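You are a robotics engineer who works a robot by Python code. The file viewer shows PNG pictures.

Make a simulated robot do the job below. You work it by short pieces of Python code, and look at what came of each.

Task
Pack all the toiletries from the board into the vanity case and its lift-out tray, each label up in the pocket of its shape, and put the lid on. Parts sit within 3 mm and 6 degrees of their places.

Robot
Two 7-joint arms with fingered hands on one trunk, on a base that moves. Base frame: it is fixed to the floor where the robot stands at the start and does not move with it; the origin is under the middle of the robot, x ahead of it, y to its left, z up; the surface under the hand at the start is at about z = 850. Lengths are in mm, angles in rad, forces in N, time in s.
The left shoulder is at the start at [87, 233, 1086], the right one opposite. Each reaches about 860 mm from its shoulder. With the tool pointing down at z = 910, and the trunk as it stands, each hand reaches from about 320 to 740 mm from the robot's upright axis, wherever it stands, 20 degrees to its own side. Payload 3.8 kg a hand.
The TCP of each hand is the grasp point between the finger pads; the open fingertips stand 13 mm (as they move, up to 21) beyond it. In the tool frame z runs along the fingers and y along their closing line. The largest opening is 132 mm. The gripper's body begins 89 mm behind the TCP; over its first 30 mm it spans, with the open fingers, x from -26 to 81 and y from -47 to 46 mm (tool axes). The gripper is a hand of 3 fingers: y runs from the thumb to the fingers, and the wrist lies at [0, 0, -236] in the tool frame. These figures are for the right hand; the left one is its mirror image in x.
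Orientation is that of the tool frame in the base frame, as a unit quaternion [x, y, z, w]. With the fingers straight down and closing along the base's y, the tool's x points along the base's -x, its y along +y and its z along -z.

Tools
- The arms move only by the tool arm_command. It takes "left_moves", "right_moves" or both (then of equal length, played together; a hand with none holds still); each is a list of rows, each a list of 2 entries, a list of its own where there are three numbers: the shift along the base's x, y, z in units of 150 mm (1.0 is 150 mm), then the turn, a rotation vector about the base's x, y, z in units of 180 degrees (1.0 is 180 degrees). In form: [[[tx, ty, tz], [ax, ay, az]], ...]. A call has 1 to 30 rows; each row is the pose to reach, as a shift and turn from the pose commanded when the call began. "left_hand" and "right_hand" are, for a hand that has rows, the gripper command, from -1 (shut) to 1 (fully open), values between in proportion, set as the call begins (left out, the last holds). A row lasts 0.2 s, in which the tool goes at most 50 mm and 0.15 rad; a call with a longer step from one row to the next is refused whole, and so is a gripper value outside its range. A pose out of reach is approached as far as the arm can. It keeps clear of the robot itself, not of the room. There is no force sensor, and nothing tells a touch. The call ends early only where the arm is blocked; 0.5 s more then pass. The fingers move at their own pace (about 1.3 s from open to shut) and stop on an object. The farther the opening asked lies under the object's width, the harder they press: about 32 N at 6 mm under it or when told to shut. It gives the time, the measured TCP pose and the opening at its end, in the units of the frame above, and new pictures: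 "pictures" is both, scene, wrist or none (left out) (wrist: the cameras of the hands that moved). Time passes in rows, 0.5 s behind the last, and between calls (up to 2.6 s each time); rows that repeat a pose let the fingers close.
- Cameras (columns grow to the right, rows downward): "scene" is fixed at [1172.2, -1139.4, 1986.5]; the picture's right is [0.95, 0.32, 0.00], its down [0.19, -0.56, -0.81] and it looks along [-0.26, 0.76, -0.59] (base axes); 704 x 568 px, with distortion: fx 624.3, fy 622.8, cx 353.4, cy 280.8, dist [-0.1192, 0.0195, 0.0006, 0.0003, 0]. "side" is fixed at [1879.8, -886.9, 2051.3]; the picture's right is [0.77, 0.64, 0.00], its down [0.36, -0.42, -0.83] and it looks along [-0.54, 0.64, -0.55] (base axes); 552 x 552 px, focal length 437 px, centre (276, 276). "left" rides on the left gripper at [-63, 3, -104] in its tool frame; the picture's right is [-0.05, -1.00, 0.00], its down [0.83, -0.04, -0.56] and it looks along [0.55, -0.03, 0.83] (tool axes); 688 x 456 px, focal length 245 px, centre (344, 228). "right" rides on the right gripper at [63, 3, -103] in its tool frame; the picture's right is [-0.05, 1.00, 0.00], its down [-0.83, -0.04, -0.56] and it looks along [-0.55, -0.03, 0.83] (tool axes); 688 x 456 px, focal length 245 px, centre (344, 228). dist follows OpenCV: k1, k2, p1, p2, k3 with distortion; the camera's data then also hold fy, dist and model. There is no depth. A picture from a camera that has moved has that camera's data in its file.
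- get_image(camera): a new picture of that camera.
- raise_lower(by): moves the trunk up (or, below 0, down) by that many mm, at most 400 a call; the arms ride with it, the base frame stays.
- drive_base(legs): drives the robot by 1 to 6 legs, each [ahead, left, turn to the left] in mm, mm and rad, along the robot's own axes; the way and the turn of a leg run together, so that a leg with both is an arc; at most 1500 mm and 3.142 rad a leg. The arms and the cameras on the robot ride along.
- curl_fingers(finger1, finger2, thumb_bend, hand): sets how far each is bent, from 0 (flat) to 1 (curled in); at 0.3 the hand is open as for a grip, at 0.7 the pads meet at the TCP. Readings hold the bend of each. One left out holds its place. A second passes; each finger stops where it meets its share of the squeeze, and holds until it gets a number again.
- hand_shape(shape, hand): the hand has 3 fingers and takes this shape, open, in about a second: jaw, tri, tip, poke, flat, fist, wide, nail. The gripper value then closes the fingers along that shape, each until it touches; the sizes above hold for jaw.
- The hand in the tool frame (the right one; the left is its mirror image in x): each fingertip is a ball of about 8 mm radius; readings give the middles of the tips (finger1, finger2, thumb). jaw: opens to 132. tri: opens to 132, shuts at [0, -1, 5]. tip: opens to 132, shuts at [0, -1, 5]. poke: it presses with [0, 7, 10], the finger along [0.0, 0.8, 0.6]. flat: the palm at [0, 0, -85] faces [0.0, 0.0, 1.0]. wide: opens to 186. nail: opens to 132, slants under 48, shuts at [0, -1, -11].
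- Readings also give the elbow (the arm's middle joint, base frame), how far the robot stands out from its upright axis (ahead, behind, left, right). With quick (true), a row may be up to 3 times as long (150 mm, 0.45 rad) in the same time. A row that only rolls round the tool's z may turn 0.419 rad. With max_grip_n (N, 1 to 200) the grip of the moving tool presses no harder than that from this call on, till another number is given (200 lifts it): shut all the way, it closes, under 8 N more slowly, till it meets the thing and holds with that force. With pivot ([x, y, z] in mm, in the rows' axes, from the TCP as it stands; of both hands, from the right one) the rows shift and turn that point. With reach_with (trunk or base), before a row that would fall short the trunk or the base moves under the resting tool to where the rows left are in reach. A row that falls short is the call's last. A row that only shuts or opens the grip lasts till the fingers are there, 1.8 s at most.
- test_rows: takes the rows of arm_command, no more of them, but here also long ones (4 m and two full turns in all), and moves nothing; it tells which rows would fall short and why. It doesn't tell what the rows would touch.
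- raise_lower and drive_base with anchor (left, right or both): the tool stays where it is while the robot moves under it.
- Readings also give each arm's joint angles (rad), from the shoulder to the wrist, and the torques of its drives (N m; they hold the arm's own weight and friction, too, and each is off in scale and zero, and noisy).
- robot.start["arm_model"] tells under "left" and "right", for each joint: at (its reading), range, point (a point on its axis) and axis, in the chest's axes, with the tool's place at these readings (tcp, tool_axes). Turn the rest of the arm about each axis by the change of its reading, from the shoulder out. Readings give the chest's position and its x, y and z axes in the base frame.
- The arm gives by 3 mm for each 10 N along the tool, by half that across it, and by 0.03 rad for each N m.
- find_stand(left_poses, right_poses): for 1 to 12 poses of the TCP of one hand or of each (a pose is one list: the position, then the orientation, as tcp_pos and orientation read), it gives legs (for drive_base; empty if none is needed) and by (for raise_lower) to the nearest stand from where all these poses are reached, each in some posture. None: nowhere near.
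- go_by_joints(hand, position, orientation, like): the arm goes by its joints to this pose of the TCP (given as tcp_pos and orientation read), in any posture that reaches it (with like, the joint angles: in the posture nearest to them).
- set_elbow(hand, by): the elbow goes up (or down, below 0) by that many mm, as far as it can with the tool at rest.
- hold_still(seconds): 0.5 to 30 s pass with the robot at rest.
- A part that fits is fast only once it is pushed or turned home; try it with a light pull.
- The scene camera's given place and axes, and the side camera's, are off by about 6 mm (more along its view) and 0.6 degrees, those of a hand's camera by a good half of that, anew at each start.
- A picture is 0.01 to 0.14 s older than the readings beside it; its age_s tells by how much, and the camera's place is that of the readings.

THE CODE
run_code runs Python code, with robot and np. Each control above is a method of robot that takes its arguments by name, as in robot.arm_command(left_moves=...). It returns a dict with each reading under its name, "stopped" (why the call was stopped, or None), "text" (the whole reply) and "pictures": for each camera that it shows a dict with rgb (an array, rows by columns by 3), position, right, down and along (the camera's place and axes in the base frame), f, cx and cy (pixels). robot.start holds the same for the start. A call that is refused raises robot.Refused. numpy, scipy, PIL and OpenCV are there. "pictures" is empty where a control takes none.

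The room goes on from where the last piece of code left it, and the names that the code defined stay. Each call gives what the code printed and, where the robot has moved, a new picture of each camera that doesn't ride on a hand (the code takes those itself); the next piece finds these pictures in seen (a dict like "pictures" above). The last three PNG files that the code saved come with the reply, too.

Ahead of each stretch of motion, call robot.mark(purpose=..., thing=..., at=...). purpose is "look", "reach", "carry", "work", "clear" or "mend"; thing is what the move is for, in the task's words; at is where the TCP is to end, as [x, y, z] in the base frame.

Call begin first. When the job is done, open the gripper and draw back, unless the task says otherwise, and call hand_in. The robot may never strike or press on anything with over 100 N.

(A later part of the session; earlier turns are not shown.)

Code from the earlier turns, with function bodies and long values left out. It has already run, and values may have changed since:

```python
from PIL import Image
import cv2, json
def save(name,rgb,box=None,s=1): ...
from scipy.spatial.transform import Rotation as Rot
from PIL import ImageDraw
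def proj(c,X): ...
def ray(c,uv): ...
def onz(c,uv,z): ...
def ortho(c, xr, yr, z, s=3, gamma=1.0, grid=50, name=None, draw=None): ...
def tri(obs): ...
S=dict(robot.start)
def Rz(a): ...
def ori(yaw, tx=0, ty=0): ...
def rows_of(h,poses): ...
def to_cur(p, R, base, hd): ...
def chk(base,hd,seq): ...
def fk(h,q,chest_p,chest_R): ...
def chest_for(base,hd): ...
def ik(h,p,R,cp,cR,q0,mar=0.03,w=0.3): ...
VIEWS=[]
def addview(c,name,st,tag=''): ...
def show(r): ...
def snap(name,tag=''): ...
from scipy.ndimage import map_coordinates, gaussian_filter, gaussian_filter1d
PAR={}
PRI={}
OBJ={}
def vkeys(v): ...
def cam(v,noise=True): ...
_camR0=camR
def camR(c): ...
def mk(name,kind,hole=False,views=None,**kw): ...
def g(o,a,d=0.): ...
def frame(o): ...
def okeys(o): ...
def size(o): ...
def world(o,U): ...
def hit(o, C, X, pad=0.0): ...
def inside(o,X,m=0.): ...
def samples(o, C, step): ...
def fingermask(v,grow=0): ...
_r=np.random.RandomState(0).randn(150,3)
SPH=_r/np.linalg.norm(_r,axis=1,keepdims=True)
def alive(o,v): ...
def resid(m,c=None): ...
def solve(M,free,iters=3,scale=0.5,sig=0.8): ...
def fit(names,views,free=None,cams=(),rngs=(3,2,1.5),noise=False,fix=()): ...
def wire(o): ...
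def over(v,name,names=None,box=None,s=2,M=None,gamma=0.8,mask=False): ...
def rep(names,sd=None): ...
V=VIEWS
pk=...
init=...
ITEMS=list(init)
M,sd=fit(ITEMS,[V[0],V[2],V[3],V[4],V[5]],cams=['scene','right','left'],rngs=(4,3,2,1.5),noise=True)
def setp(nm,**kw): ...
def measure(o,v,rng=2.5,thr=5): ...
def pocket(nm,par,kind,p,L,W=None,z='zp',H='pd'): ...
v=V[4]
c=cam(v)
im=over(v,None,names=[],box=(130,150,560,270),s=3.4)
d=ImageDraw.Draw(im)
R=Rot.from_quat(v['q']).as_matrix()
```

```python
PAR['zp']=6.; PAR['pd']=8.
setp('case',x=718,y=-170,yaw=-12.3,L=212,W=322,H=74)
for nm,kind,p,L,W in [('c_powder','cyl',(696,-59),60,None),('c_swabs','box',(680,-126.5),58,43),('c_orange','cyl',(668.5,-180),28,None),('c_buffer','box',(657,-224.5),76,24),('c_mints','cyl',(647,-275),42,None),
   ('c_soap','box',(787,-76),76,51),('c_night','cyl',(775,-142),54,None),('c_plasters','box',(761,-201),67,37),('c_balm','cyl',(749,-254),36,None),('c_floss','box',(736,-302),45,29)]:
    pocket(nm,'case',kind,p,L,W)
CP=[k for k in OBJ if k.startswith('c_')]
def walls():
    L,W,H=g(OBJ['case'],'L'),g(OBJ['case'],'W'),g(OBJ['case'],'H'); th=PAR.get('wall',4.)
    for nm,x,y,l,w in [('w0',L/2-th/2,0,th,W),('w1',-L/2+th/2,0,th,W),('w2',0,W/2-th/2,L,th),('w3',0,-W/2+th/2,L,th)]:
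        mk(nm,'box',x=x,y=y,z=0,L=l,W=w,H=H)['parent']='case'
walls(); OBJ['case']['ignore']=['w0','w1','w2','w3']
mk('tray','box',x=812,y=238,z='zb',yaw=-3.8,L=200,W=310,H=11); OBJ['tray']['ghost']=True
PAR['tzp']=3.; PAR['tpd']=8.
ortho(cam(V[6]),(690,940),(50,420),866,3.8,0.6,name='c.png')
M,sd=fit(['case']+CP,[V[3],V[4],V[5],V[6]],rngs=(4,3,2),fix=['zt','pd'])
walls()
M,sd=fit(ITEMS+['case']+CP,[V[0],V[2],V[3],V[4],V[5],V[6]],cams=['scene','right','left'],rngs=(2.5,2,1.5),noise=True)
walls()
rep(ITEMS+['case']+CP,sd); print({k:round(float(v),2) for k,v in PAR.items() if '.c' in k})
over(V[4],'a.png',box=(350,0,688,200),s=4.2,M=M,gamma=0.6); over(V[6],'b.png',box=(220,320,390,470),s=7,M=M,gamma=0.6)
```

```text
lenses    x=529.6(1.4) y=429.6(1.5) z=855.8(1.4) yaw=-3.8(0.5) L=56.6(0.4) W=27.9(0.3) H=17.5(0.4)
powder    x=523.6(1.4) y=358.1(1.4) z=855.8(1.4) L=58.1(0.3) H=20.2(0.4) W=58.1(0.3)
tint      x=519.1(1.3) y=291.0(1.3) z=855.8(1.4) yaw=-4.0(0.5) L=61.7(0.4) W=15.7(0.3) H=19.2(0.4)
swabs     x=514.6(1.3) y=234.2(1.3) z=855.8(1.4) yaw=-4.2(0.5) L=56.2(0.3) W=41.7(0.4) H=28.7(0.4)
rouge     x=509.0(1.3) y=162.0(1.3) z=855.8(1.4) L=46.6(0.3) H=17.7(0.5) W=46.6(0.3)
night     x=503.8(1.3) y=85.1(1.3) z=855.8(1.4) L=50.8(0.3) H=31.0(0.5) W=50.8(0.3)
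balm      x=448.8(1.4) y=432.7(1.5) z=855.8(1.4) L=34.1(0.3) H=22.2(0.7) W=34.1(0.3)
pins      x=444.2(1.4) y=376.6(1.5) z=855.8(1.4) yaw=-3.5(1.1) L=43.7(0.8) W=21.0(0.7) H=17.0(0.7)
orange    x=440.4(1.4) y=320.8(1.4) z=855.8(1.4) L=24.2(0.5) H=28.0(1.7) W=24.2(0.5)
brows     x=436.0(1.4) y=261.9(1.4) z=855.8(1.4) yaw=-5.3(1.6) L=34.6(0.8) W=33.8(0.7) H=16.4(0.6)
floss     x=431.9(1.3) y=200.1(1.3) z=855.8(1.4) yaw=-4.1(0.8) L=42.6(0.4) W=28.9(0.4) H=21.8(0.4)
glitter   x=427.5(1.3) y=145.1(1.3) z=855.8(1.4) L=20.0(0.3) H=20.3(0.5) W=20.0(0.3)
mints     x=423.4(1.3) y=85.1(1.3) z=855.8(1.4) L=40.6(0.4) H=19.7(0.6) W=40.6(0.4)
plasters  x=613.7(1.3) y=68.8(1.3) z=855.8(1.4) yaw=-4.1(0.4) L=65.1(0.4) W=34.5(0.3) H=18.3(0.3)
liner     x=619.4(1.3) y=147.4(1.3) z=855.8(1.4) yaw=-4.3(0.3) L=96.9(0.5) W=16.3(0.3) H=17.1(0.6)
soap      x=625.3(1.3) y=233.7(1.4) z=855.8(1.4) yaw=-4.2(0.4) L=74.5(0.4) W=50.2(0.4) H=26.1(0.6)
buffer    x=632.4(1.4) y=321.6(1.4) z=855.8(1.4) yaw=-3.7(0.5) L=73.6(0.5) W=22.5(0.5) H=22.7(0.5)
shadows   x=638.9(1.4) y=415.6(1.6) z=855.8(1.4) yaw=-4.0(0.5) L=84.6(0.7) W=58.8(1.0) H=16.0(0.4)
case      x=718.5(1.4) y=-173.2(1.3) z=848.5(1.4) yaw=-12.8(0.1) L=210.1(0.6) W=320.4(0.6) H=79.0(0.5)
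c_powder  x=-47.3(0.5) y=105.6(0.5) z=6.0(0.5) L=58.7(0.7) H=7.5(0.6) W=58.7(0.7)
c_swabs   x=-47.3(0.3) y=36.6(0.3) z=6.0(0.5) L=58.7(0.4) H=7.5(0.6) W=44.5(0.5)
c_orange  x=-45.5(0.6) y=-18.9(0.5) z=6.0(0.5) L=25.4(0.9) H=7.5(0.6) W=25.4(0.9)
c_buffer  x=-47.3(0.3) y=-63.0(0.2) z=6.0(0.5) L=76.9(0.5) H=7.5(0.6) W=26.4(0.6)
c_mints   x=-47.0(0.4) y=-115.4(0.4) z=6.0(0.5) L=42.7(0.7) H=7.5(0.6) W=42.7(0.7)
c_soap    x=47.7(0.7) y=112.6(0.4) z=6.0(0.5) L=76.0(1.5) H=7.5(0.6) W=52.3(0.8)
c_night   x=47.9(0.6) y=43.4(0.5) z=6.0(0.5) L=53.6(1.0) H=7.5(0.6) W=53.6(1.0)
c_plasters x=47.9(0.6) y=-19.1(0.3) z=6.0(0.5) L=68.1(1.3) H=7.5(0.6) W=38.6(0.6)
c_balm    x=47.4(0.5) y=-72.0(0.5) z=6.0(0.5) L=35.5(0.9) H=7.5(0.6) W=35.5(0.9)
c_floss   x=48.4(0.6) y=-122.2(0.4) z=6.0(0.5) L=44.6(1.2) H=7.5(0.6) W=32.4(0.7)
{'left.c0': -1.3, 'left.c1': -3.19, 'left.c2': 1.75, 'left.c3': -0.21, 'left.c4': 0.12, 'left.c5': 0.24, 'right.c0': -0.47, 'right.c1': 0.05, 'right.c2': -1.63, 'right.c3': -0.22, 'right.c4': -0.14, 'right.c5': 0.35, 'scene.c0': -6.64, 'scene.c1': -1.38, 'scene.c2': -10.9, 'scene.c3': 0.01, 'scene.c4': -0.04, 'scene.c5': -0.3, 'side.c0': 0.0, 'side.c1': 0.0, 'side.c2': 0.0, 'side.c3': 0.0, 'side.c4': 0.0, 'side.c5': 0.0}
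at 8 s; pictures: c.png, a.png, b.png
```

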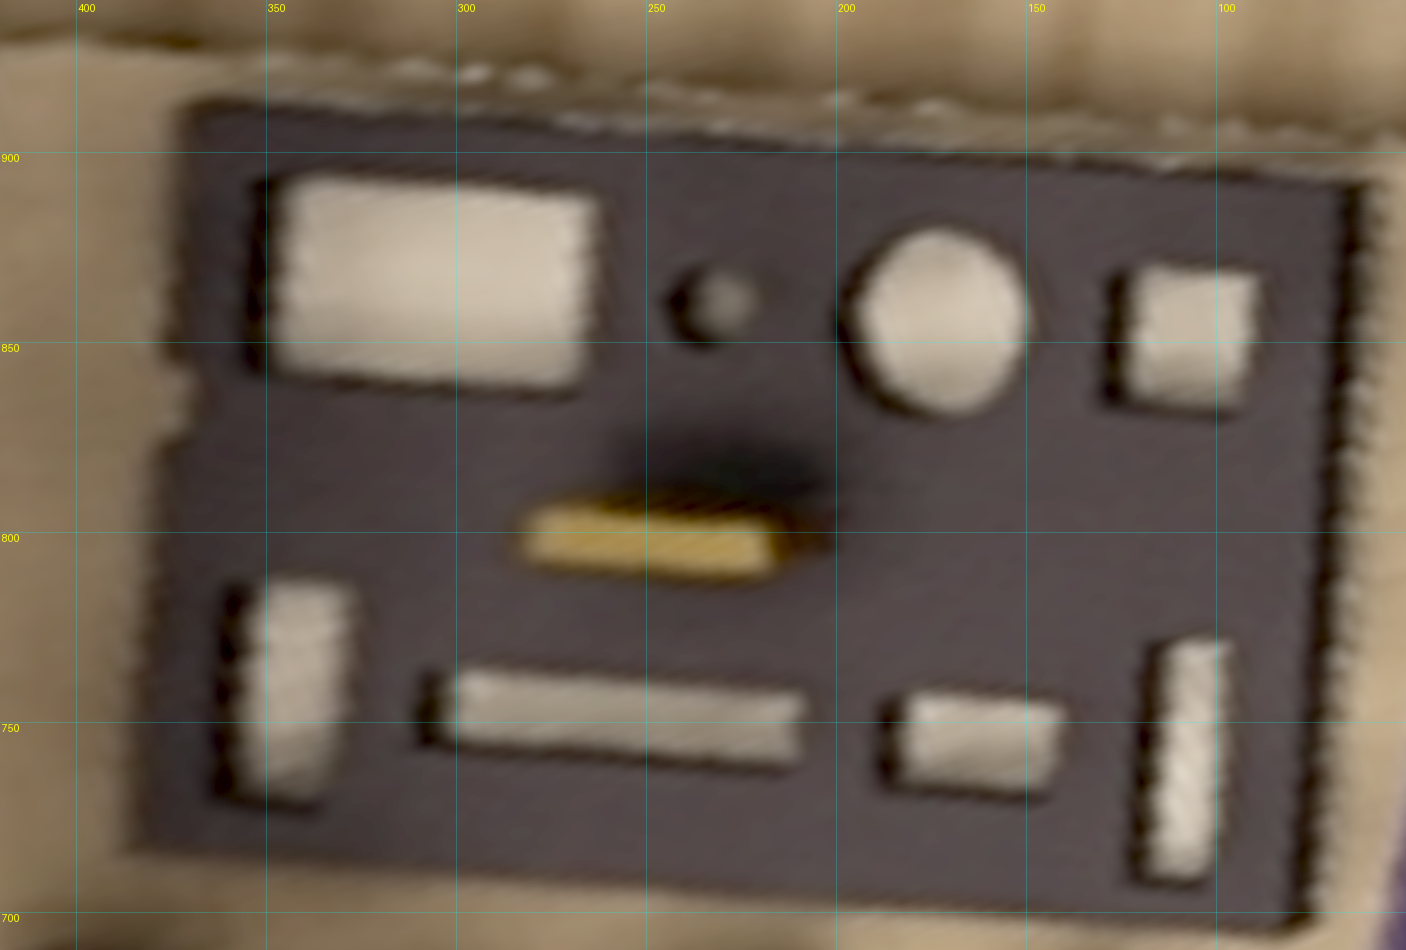

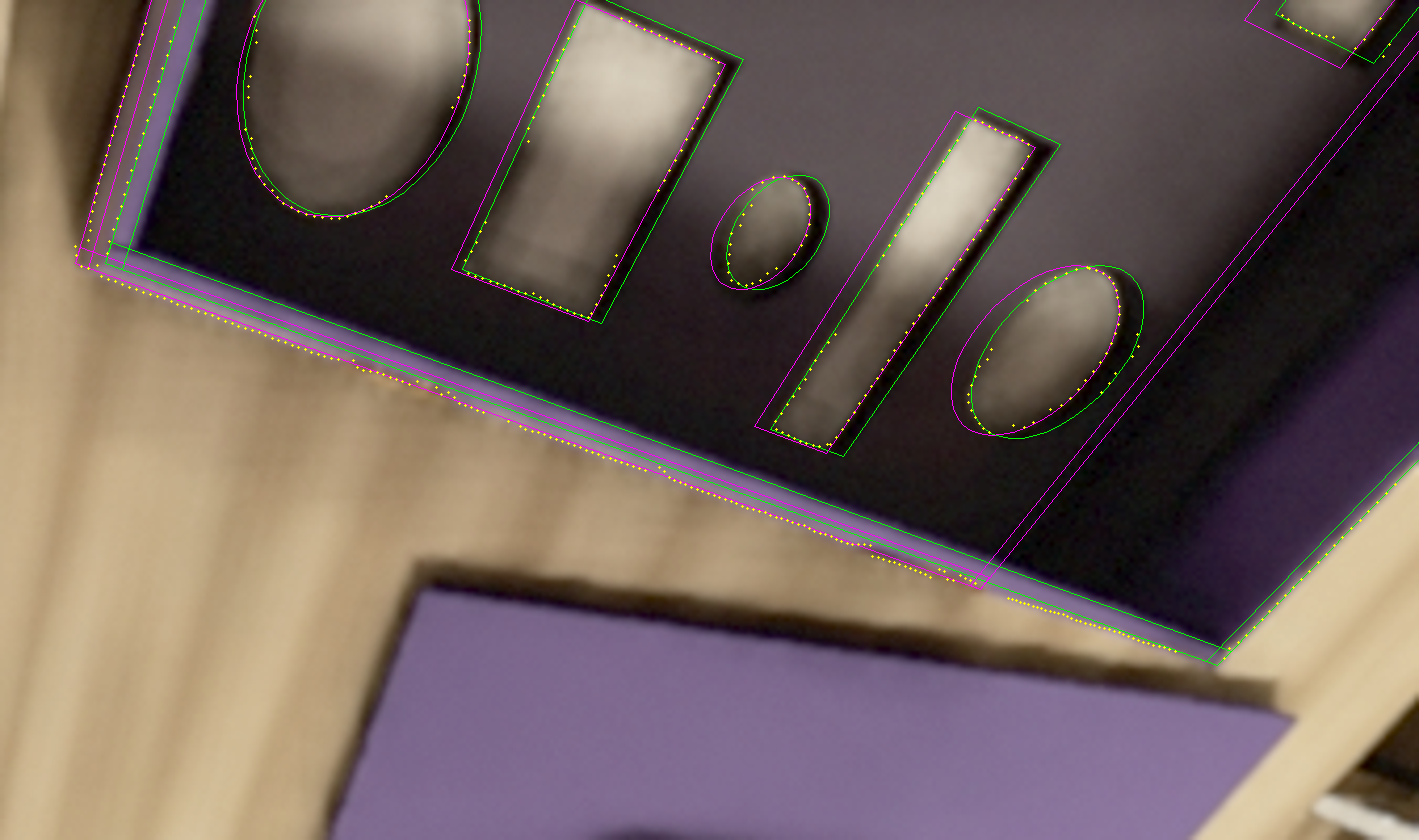

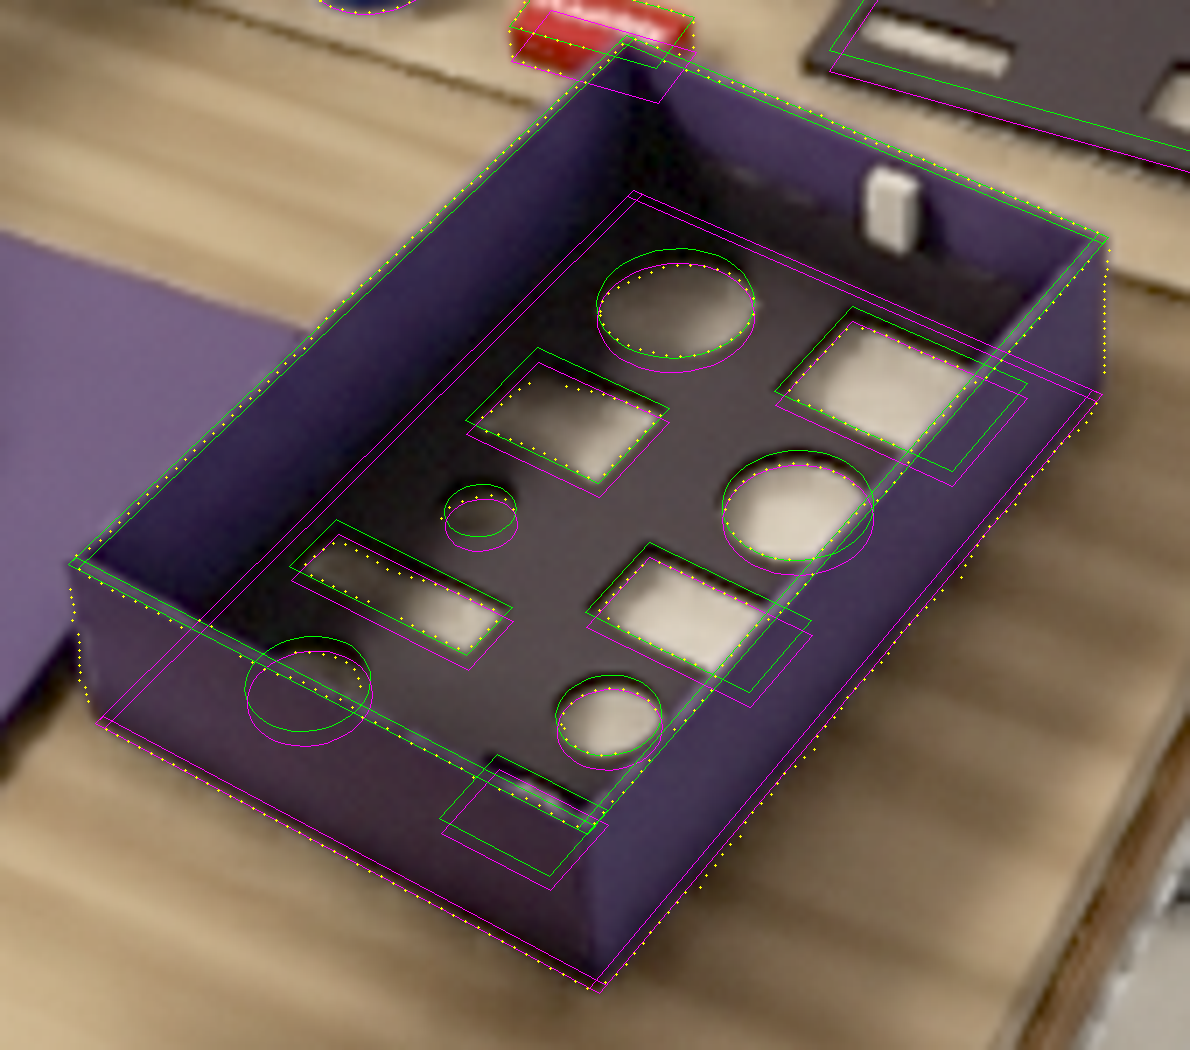

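```python
from scipy.spatial.transform import Slerp
def cur(h='left'): return np.array(S[h+'_tcp_pos'],float),Rot.from_quat(S[h+'_orientation'])
def gcmd(w): return float(np.clip(2*w/132.-1,-1,1))
def plan(wps,h='left',vmax=46,vend=10,vstart=18,acc=14,blend=45,wmax=0.14):
    # wps: list of (pos, Rot); corners are rounded; returns poses 0.2 s apart
    p0,R0=cur(h); Pp=[p0]+[np.array(w[0],float) for w in wps]; Rr=[R0]+[w[1] for w in wps]
    n=len(Pp)-1; seg=[np.linalg.norm(Pp[i+1]-Pp[i]) for i in range(n)]
    us=[];ps=[]
    def lin(u):
        i=min(int(u),n-1); return Pp[i]+(Pp[i+1]-Pp[i])*(u-i)
    bl=[0]+[min(wps[i-1][2] if len(wps[i-1])>2 else blend,(0.5 if i>1 else 0.7)*seg[i-1],(0.5 if i<n-1 else 0.7)*seg[i]) for i in range(1,n)]+[0]
    for u in np.linspace(0,n,200*n+1):
        k=int(round(u)); p=lin(u)
        for k in range(1,n):
            a=bl[k]/max(seg[k-1],1e-6); b=bl[k]/max(seg[k],1e-6)
            if bl[k]>0 and k-a<u<k+b:
                t=0.5*(u-(k-a))/a if u<k else 0.5+0.5*(u-k)/b
                p=(1-t)**2*lin(k-a)+2*t*(1-t)*Pp[k]+t*t*lin(k+b)
        us.append(u); ps.append(p)
    us=np.array(us); ps=np.array(ps); sl=Slerp(np.arange(n+1),Rot.concatenate(Rr)); Rs=sl(us)
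    da=(Rs[1:]*Rs[:-1].inv()).magnitude(); ds=np.maximum(np.linalg.norm(np.diff(ps,axis=0),axis=1),da*vmax/wmax)+1e-9
    s=np.r_[0,np.cumsum(ds)]; sm=(s[1:]+s[:-1])/2
    vel=np.minimum(vmax,np.minimum(np.sqrt(vstart**2*0.3+2*acc*sm),np.sqrt(vend**2*0.3+2*acc*0.6*(s[-1]-sm))))
    T=np.r_[0,np.cumsum(ds/vel)]; N=max(1,int(np.ceil(T[-1]))); tt=np.linspace(0,T[-1],N+1)[1:]
    uu=np.interp(tt,T,us); pp=np.c_[[np.interp(tt,T,ps[:,i]) for i in range(3)]].T
    return [(pp[i],sl(min(uu[i],n))) for i in range(N)]
def rows(poses,h='left'):
    p0,R0=cur(h)
    return [[list(map(float,(np.asarray(p)-p0)/150)),list(map(float,(R*R0.inv()).as_rotvec()/np.pi))] for p,R in poses]
LOG=[]
def go(wps,w=None,h='left',grip=None,test=True,pre=0,**kw):
    poses=[cur(h)]*pre+plan(wps,h,**kw); rw=rows(poses,h)
    assert len(rw)<=30,len(rw)
    if test:
        t=robot.test_rows(**{h+'_moves':rw})['text']
        if not t.startswith('every row'): raise RuntimeError(t)
    a={h+'_moves':rw}
    if w is not None: a[h+'_hand']=gcmd(w)
    if grip: a['max_grip_n']=grip
    r=robot.arm_command(**a); S.update(r); p,R=cur(h); LOG.append((S['t'],p,S[h+'_grip_width'],S[h+'_fingertips']))
    print(f"t={S['t']} rows={len(rw)} tcp={p} err={(p-poses[-1][0]).round(1)} rot={np.degrees((R*poses[-1][1].inv()).as_rotvec()).round(2)} w={S[h+'_grip_width']} tips={S[h+'_fingertips']} elbow={S[h+'_elbow']} stop={r['stopped']}")
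    if r['stopped']: raise RuntimeError(r['text'])
    return r
def hand(w,h='left',grip=None):
    a={h+'_moves':[[[0,0,0],[0,0,0]]],h+'_hand':gcmd(w)}
    if grip: a['max_grip_n']=grip
    r=robot.arm_command(**a); S.update(r); LOG.append((S['t'],cur(h)[0],S[h+'_grip_width'],S[h+'_fingertips']))
    print(f"t={S['t']} tcp={S[h+'_tcp_pos']} w={S[h+'_grip_width']} tips={S[h+'_fingertips']} bend={S[h+'_bend']} stop={r['stopped']}")
def mark(p,t,at): robot.mark(purpose=p,thing=t,at=[float(round(x,1)) for x in at])
o=OBJ['swabs']; p=[g(o,'x'),g(o,'y'),950]
mark('reach','swabs',p)
go([((p[0]+10,p[1]-30,1000),ori(-4.2)),(p,ori(-4.2))],w=54)
v=snap('left','hover swabs'); over(v,'a.png',names=ITEMS,s=2.1,mask=True); print(S['chest position'],S['left_joint angles'])
```

```text
t=10.5 rows=9 tcp=[513.2 233.6 951. ] err=[-1.4 -0.6  1. ] rot=[0.12 0.22 0.07] w=53.2 tips=[[-11.9, 35.1, 4.6], [12.0, 34.6, 5.6], [0.0, -34.7, 3.8]] elbow=[225.9, 294.2, 1170.5] stop=None
[145.7, -250.1, 1075.3] [1.909, 1.984, -1.354, 1.848, -1.274, 1.593, -1.339]
at 10 s; pictures: scene, side, a.png
```

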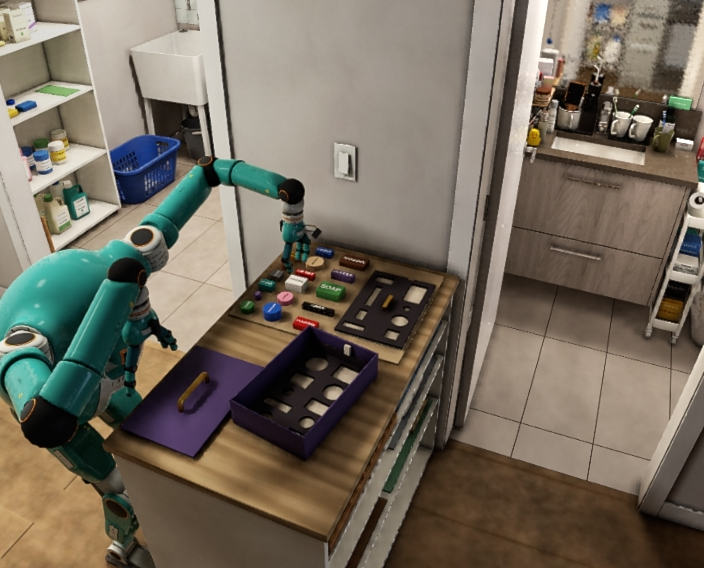

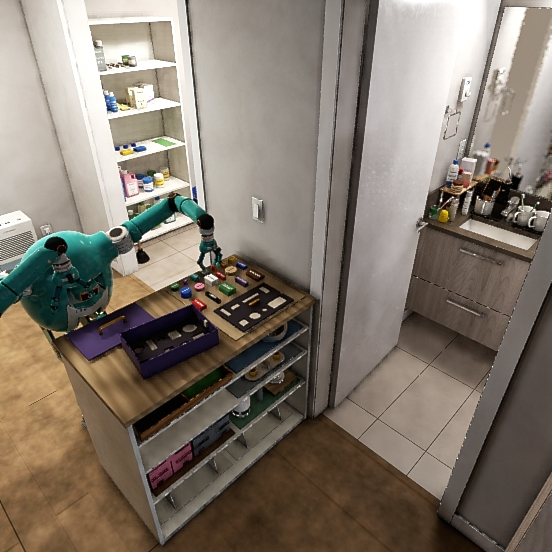

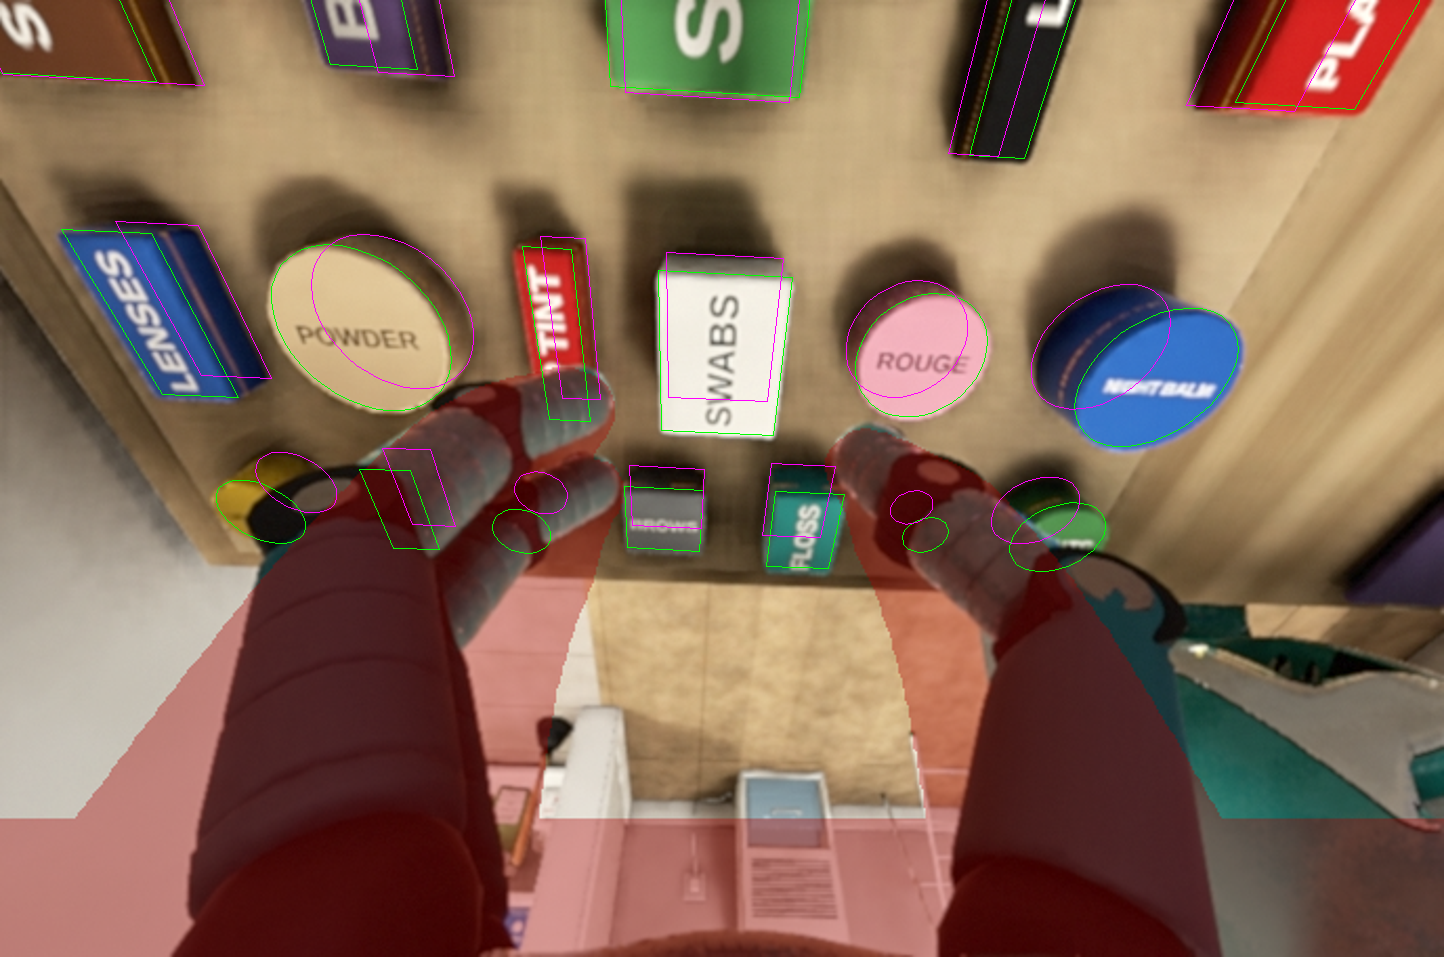

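```python
def toolray(v,uv):
    c=cam(v); R=Rot.from_quat(v['q']).as_matrix(); return R.T@(c['position']-v['tcp']),R.T@ray(c,uv)
for v,pts in [(V[4],[('th mid',(533,282),0),('th dist',(517,228),0),('f mid',(133,241),-12),('f dist',(163,190),-12)]),(V[8],[('th mid',(524,281),0),('th dist',(446,225),0),('f mid',(148,236),-12),('f dist',(226,190),-12)])]:
    for nm,uv,x0 in pts:
        o_,d=toolray(v,uv); print(v['w'],nm,[(o_+d*(x0-hw-o_[0])/d[0]).round(1) for hw in (8,10,12)])
save('a.png',255*(V[8]['rgb']/255.)**0.7,(60,140,630,456),2.6)
sc=snap('scene'); save('b.png',255*(sc['rgb']/255.)**0.7,(260,190,340,290),9)
sd_=snap('side'); save('c.png',255*(sd_['rgb']/255.)**0.7,(180,205,245,285),11)
```

```text
132.2 th mid [array([ -8. , -63.7, -42.2]), array([-10. , -61.4, -44.2]), array([-12. , -59.1, -46.2])]
132.2 th dist [array([ -8. , -78.3,  -8.9]), array([-10. , -75.4, -12.1]), array([-12. , -72.6, -15.3])]
132.2 f mid [array([-20. ,  60. , -43.8]), array([-22. ,  57.4, -46.3]), array([-24. ,  54.8, -48.7])]
132.2 f dist [array([-20. ,  71.2, -11.2]), array([-22. ,  68.1, -15.1]), array([-24. ,  65.1, -19. ])]
53.2 th mid [array([ -8. , -59.7, -43.2]), array([-10. , -57.5, -45.2]), array([-12. , -55.3, -47.2])]
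53.2 th dist [array([ -8. , -45. ,  -9.8]), array([-10. , -43.3, -13. ]), array([-12. , -41.6, -16.1])]
53.2 f mid [array([-20. ,  60.3, -41.5]), array([-22. ,  57.8, -44.1]), array([-24. ,  55.3, -46.8])]
53.2 f dist [array([-20. ,  50.2,  -8.3]), array([-22. ,  48.2, -12.3]), array([-24. ,  46.1, -16.4])]
at 10 s; pictures: a.png, b.png, c.png
```

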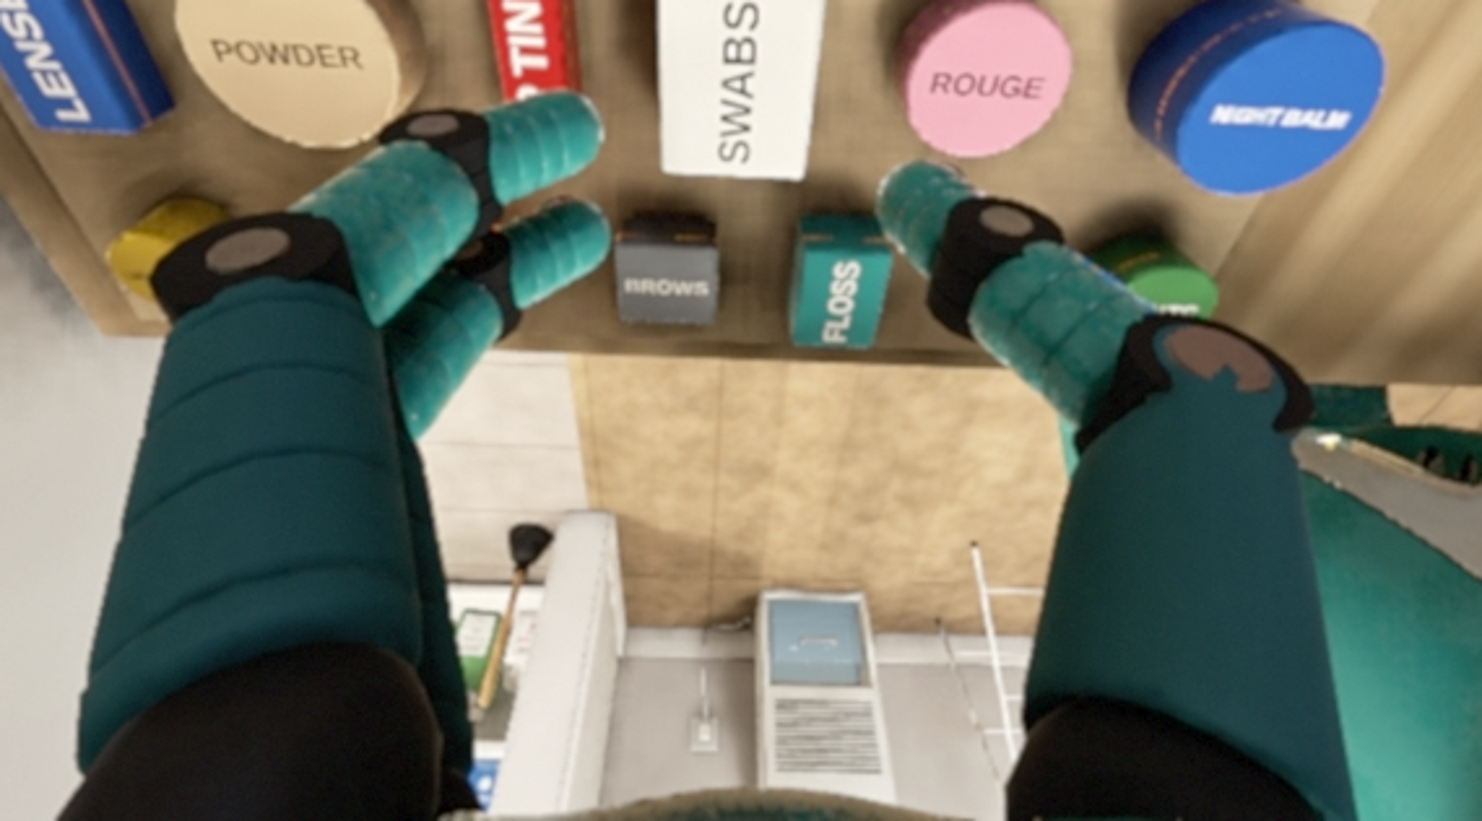

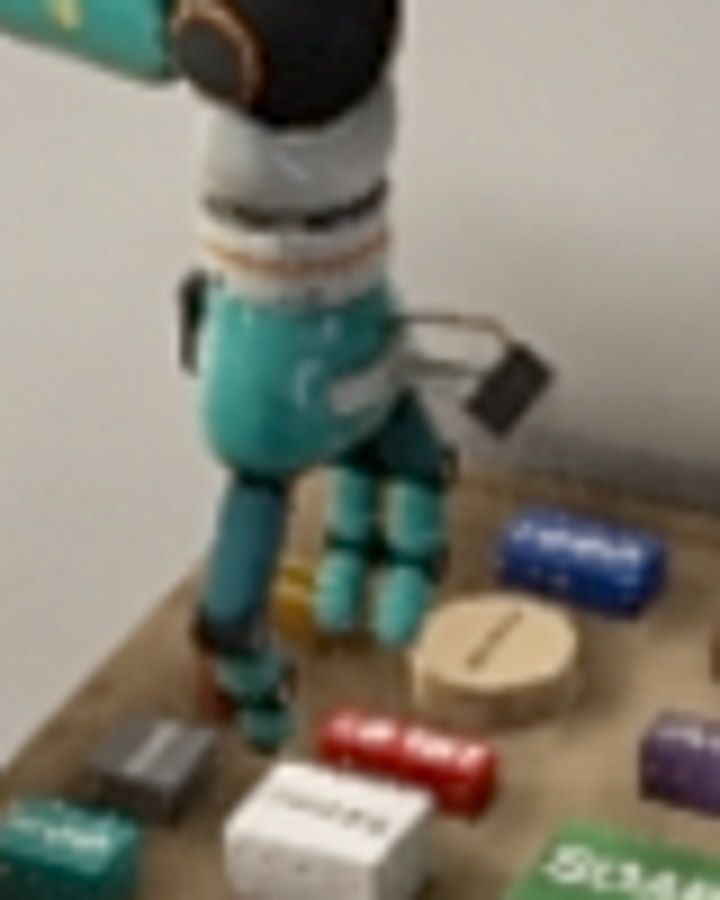

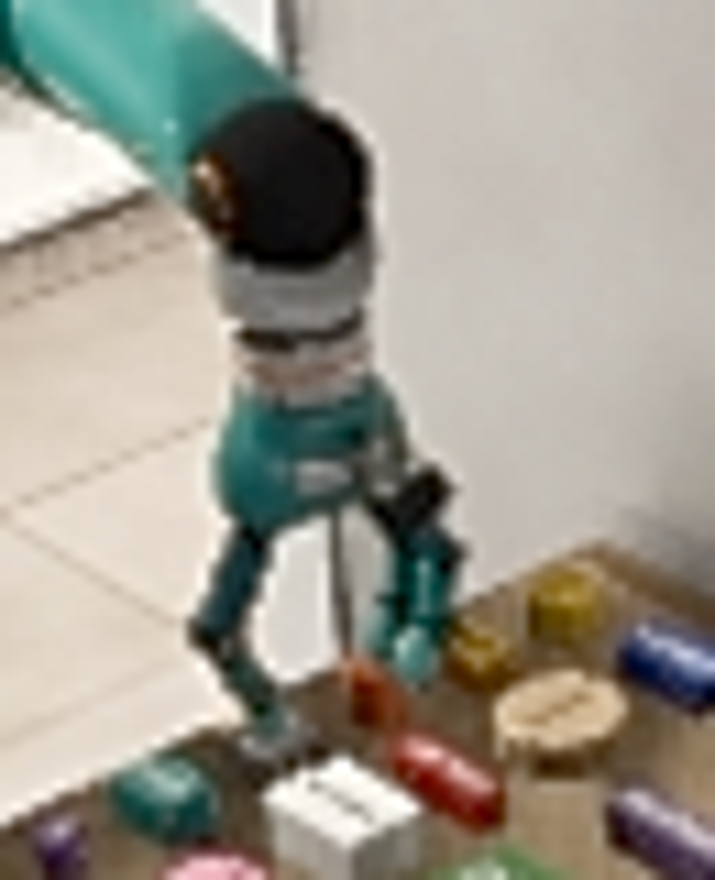

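```python
def fchain(tp):
    tp=np.array(tp,float); sg=1 if tp[2]>-99 and tp[1]>=0 else -1
    if abs(tp[0])>5: sg=1
    else: sg=-1
    a=tp[1]*sg
    my=np.interp(a,[8,20,35,55,75],[50,55,58,60,59]); mz=np.interp(a,[8,20,35,75],[-33,-39,-44,-46])
    dy=np.interp(a,[8,35,75],[25,45.5,72]); dz=np.interp(a,[8,35,75],[-6,-12.5,-13.5])
    return [(tp,8),(np.array([tp[0],sg*dy,dz]),9.5),(np.array([tp[0],sg*my,mz]),11.5),(np.array([tp[0],sg*35,-95]),11.5)]
def fspheres(tips,n=8):
    out=[]
    for tp in tips:
        ch=fchain(tp)
        for (a,ra),(b,rb) in zip(ch[:-1],ch[1:]):
            for u in np.linspace(0,1,n): out.append(np.r_[a*(1-u)+b*u,ra*(1-u)+rb*u])
    return np.array(out)
def fingermask(v,grow=2.2):
    m=np.zeros(v['rgb'].shape[:2],np.uint8)
    if 'tips' not in v: return m
    R=Rot.from_quat(v['q']).as_matrix(); c=cam(v)
    for s in fspheres(v['tips'],14):
        uv=proj(c,(s[:3]+(s[3]+grow*(1 if s[2]>-5 else 1.6))*SPH)@R.T+v['tcp']); uv=uv[np.abs(uv).max(1)<3000]
        if len(uv)>3: cv2.fillConvexPoly(m,cv2.convexHull(uv.astype(np.int32)),1)
    m[390:]=1
    return m
for v in V: v.pop('_m',None)
print(S['left_bend'])
setp('shadows',y=412,W=52,H=18); setp('tint',y=291.8,W=17.5)
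M,sd=fit(ITEMS+['case']+CP,[V[i] for i in (0,2,3,4,5,6,8)],cams=['scene','right','left'],rngs=(2.5,2,1.5),noise=True); walls()
rep(ITEMS,sd); print({k:round(float(v),2) for k,v in PAR.items() if 'left.c' in k or k.startswith('v8.')})
over(V[8],'a.png',names=ITEMS,s=2.1,mask=True,M=M)
o=OBJ['swabs']; p=[g(o,'x'),g(o,'y'),PAR['zb']+g(o,'H')-6+4.7]
mark('reach','swabs',p)
go([(p,ori(g(o,'yaw')))],vmax=30,vend=8)
v=snap('left','pre swabs')
hand(0,grip=12)
v=snap('left','grip swabs'); over(v,'b.png',names=['swabs'],box=(170,90,520,320),s=4)
```

```text
[0.54, 0.54, 0.54]
lenses    x=529.0(1.3) y=427.6(1.3) z=857.3(1.4) yaw=-3.8(0.3) L=55.6(0.3) W=27.5(0.2) H=17.9(0.3)
powder    x=522.9(1.3) y=356.9(1.3) z=857.3(1.4) L=57.7(0.2) H=20.1(0.3) W=57.7(0.2)
tint      x=518.3(1.3) y=290.0(1.3) z=857.3(1.4) yaw=-4.1(0.4) L=61.3(0.4) W=15.4(0.2) H=19.2(0.4)
swabs     x=513.9(1.3) y=233.7(1.3) z=857.3(1.4) yaw=-4.2(0.2) L=55.8(0.2) W=42.0(0.2) H=28.3(0.3)
rouge     x=508.2(1.3) y=161.7(1.3) z=857.3(1.4) L=46.0(0.2) H=17.4(0.4) W=46.0(0.2)
night     x=503.1(1.3) y=85.0(1.3) z=857.3(1.4) L=50.7(0.2) H=30.3(0.3) W=50.7(0.2)
balm      x=448.8(1.4) y=430.8(1.4) z=857.3(1.4) L=34.1(0.3) H=22.6(0.6) W=34.1(0.3)
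pins      x=444.0(1.4) y=375.0(1.4) z=857.3(1.4) yaw=-3.6(1.2) L=43.0(0.8) W=20.8(0.7) H=17.3(0.7)
orange    x=440.0(1.4) y=319.8(1.3) z=857.3(1.4) L=24.1(0.5) H=27.6(1.6) W=24.1(0.5)
brows     x=435.2(1.3) y=261.1(1.3) z=857.3(1.4) yaw=-4.1(0.9) L=34.9(0.5) W=34.8(0.4) H=16.5(0.4)
floss     x=431.6(1.3) y=199.4(1.3) z=857.3(1.4) yaw=-4.6(0.6) L=42.0(0.4) W=29.7(0.3) H=22.0(0.3)
glitter   x=427.1(1.3) y=144.9(1.3) z=857.3(1.4) L=20.0(0.3) H=20.0(0.5) W=20.0(0.3)
mints     x=422.8(1.3) y=85.3(1.3) z=857.3(1.4) L=39.9(0.3) H=20.1(0.6) W=39.9(0.3)
plasters  x=612.3(1.3) y=68.9(1.3) z=857.3(1.4) yaw=-4.2(0.3) L=64.8(0.4) W=34.3(0.2) H=18.2(0.3)
liner     x=617.9(1.3) y=147.1(1.3) z=857.3(1.4) yaw=-4.4(0.2) L=96.9(0.4) W=16.5(0.3) H=16.6(0.5)
soap      x=624.2(1.3) y=232.7(1.3) z=857.3(1.4) yaw=-4.6(0.3) L=73.7(0.3) W=49.5(0.2) H=26.4(0.4)
buffer    x=631.0(1.3) y=320.7(1.3) z=857.3(1.4) yaw=-4.3(0.4) L=73.1(0.5) W=22.6(0.3) H=21.9(0.4)
shadows   x=637.5(1.3) y=414.3(1.4) z=857.3(1.4) yaw=-4.1(0.3) L=84.3(0.6) W=59.1(1.0) H=15.7(0.3)
{'left.c0': -1.03, 'left.c1': -3.66, 'left.c2': 2.82, 'left.c3': -0.35, 'left.c4': 0.13, 'left.c5': 0.21, 'v8.0': 0.02, 'v8.1': -0.56, 'v8.2': 0.67, 'v8.3': 0.02, 'v8.4': 0.02, 'v8.5': -0.06}
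t=11.7 rows=4 tcp=[514.4 232.9 883.3] err=[ 0.5 -0.8 -1. ] rot=[-0.12 -0.22 -0.09] w=54.6 tips=[[-11.9, 35.1, 4.6], [12.0, 34.6, 5.6], [0.5, -36.6, 4.4]] elbow=[225.1, 293.8, 1170.9] stop=None
t=13.0 tcp=[514.4, 233.0, 883.8] w=38.7 tips=[[-12.6, 30.2, 5.1], [12.2, 22.8, 4.5], [-0.1, -29.3, 4.1]] bend=[0.57, 0.61, 0.58] stop=None
at 14 s; pictures: scene, side, a.png, b.png
```

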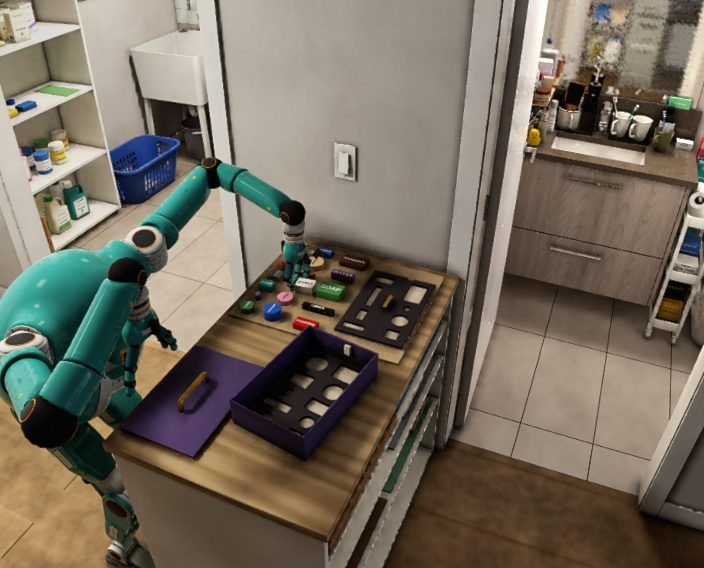

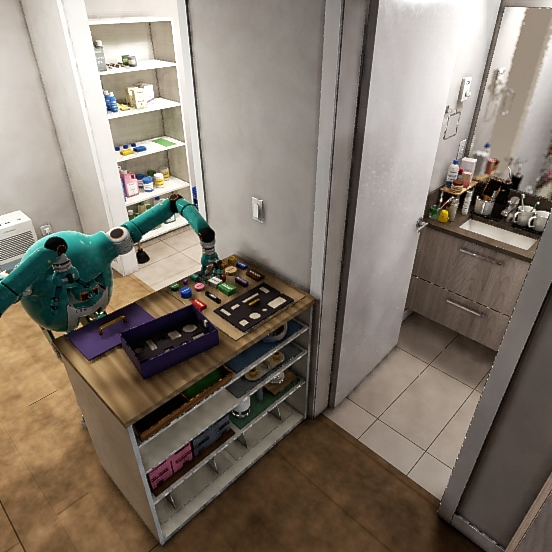

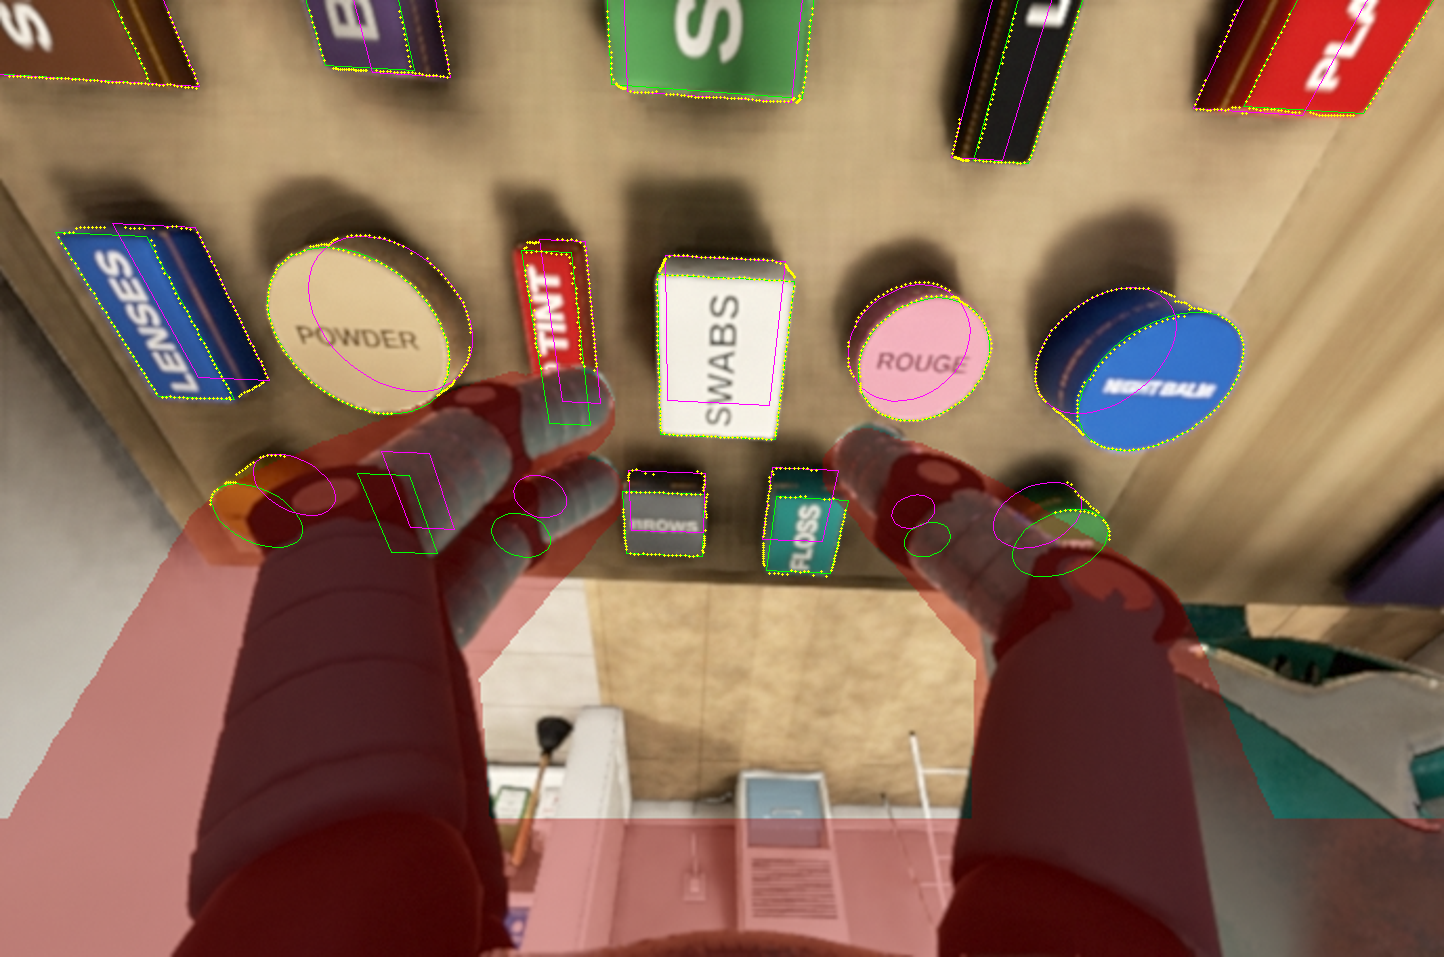

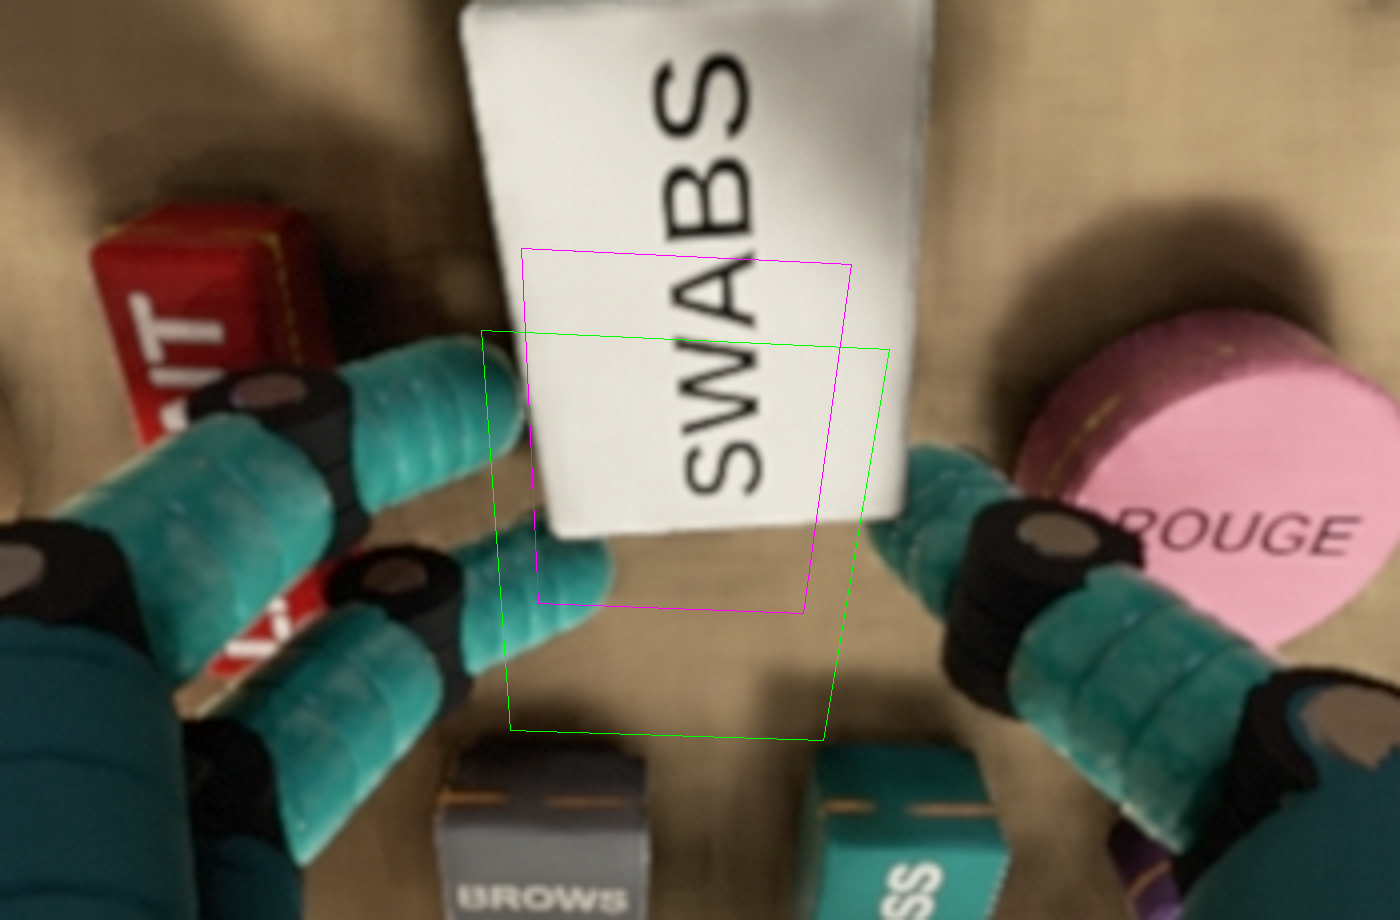

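```python
over(V[11],'a.png',names=ITEMS,box=(100,0,600,340),s=2.9); over(V[12],'b.png',names=ITEMS,box=(100,0,600,340),s=2.9)
print([(v['id'],v['tag'],v['age_s']) for v in V[8:]])
sc=snap('scene'); over(sc,'c.png',names=['swabs','soap'],box=(255,240,355,320),s=12)
```

```text
[(8, 'hover swabs', 0.04), (9, '', 0.042), (10, '', 0.026), (11, 'pre swabs', 0.025), (12, 'grip swabs', 0.05)]
at 15 s; pictures: a.png, b.png, c.png
```

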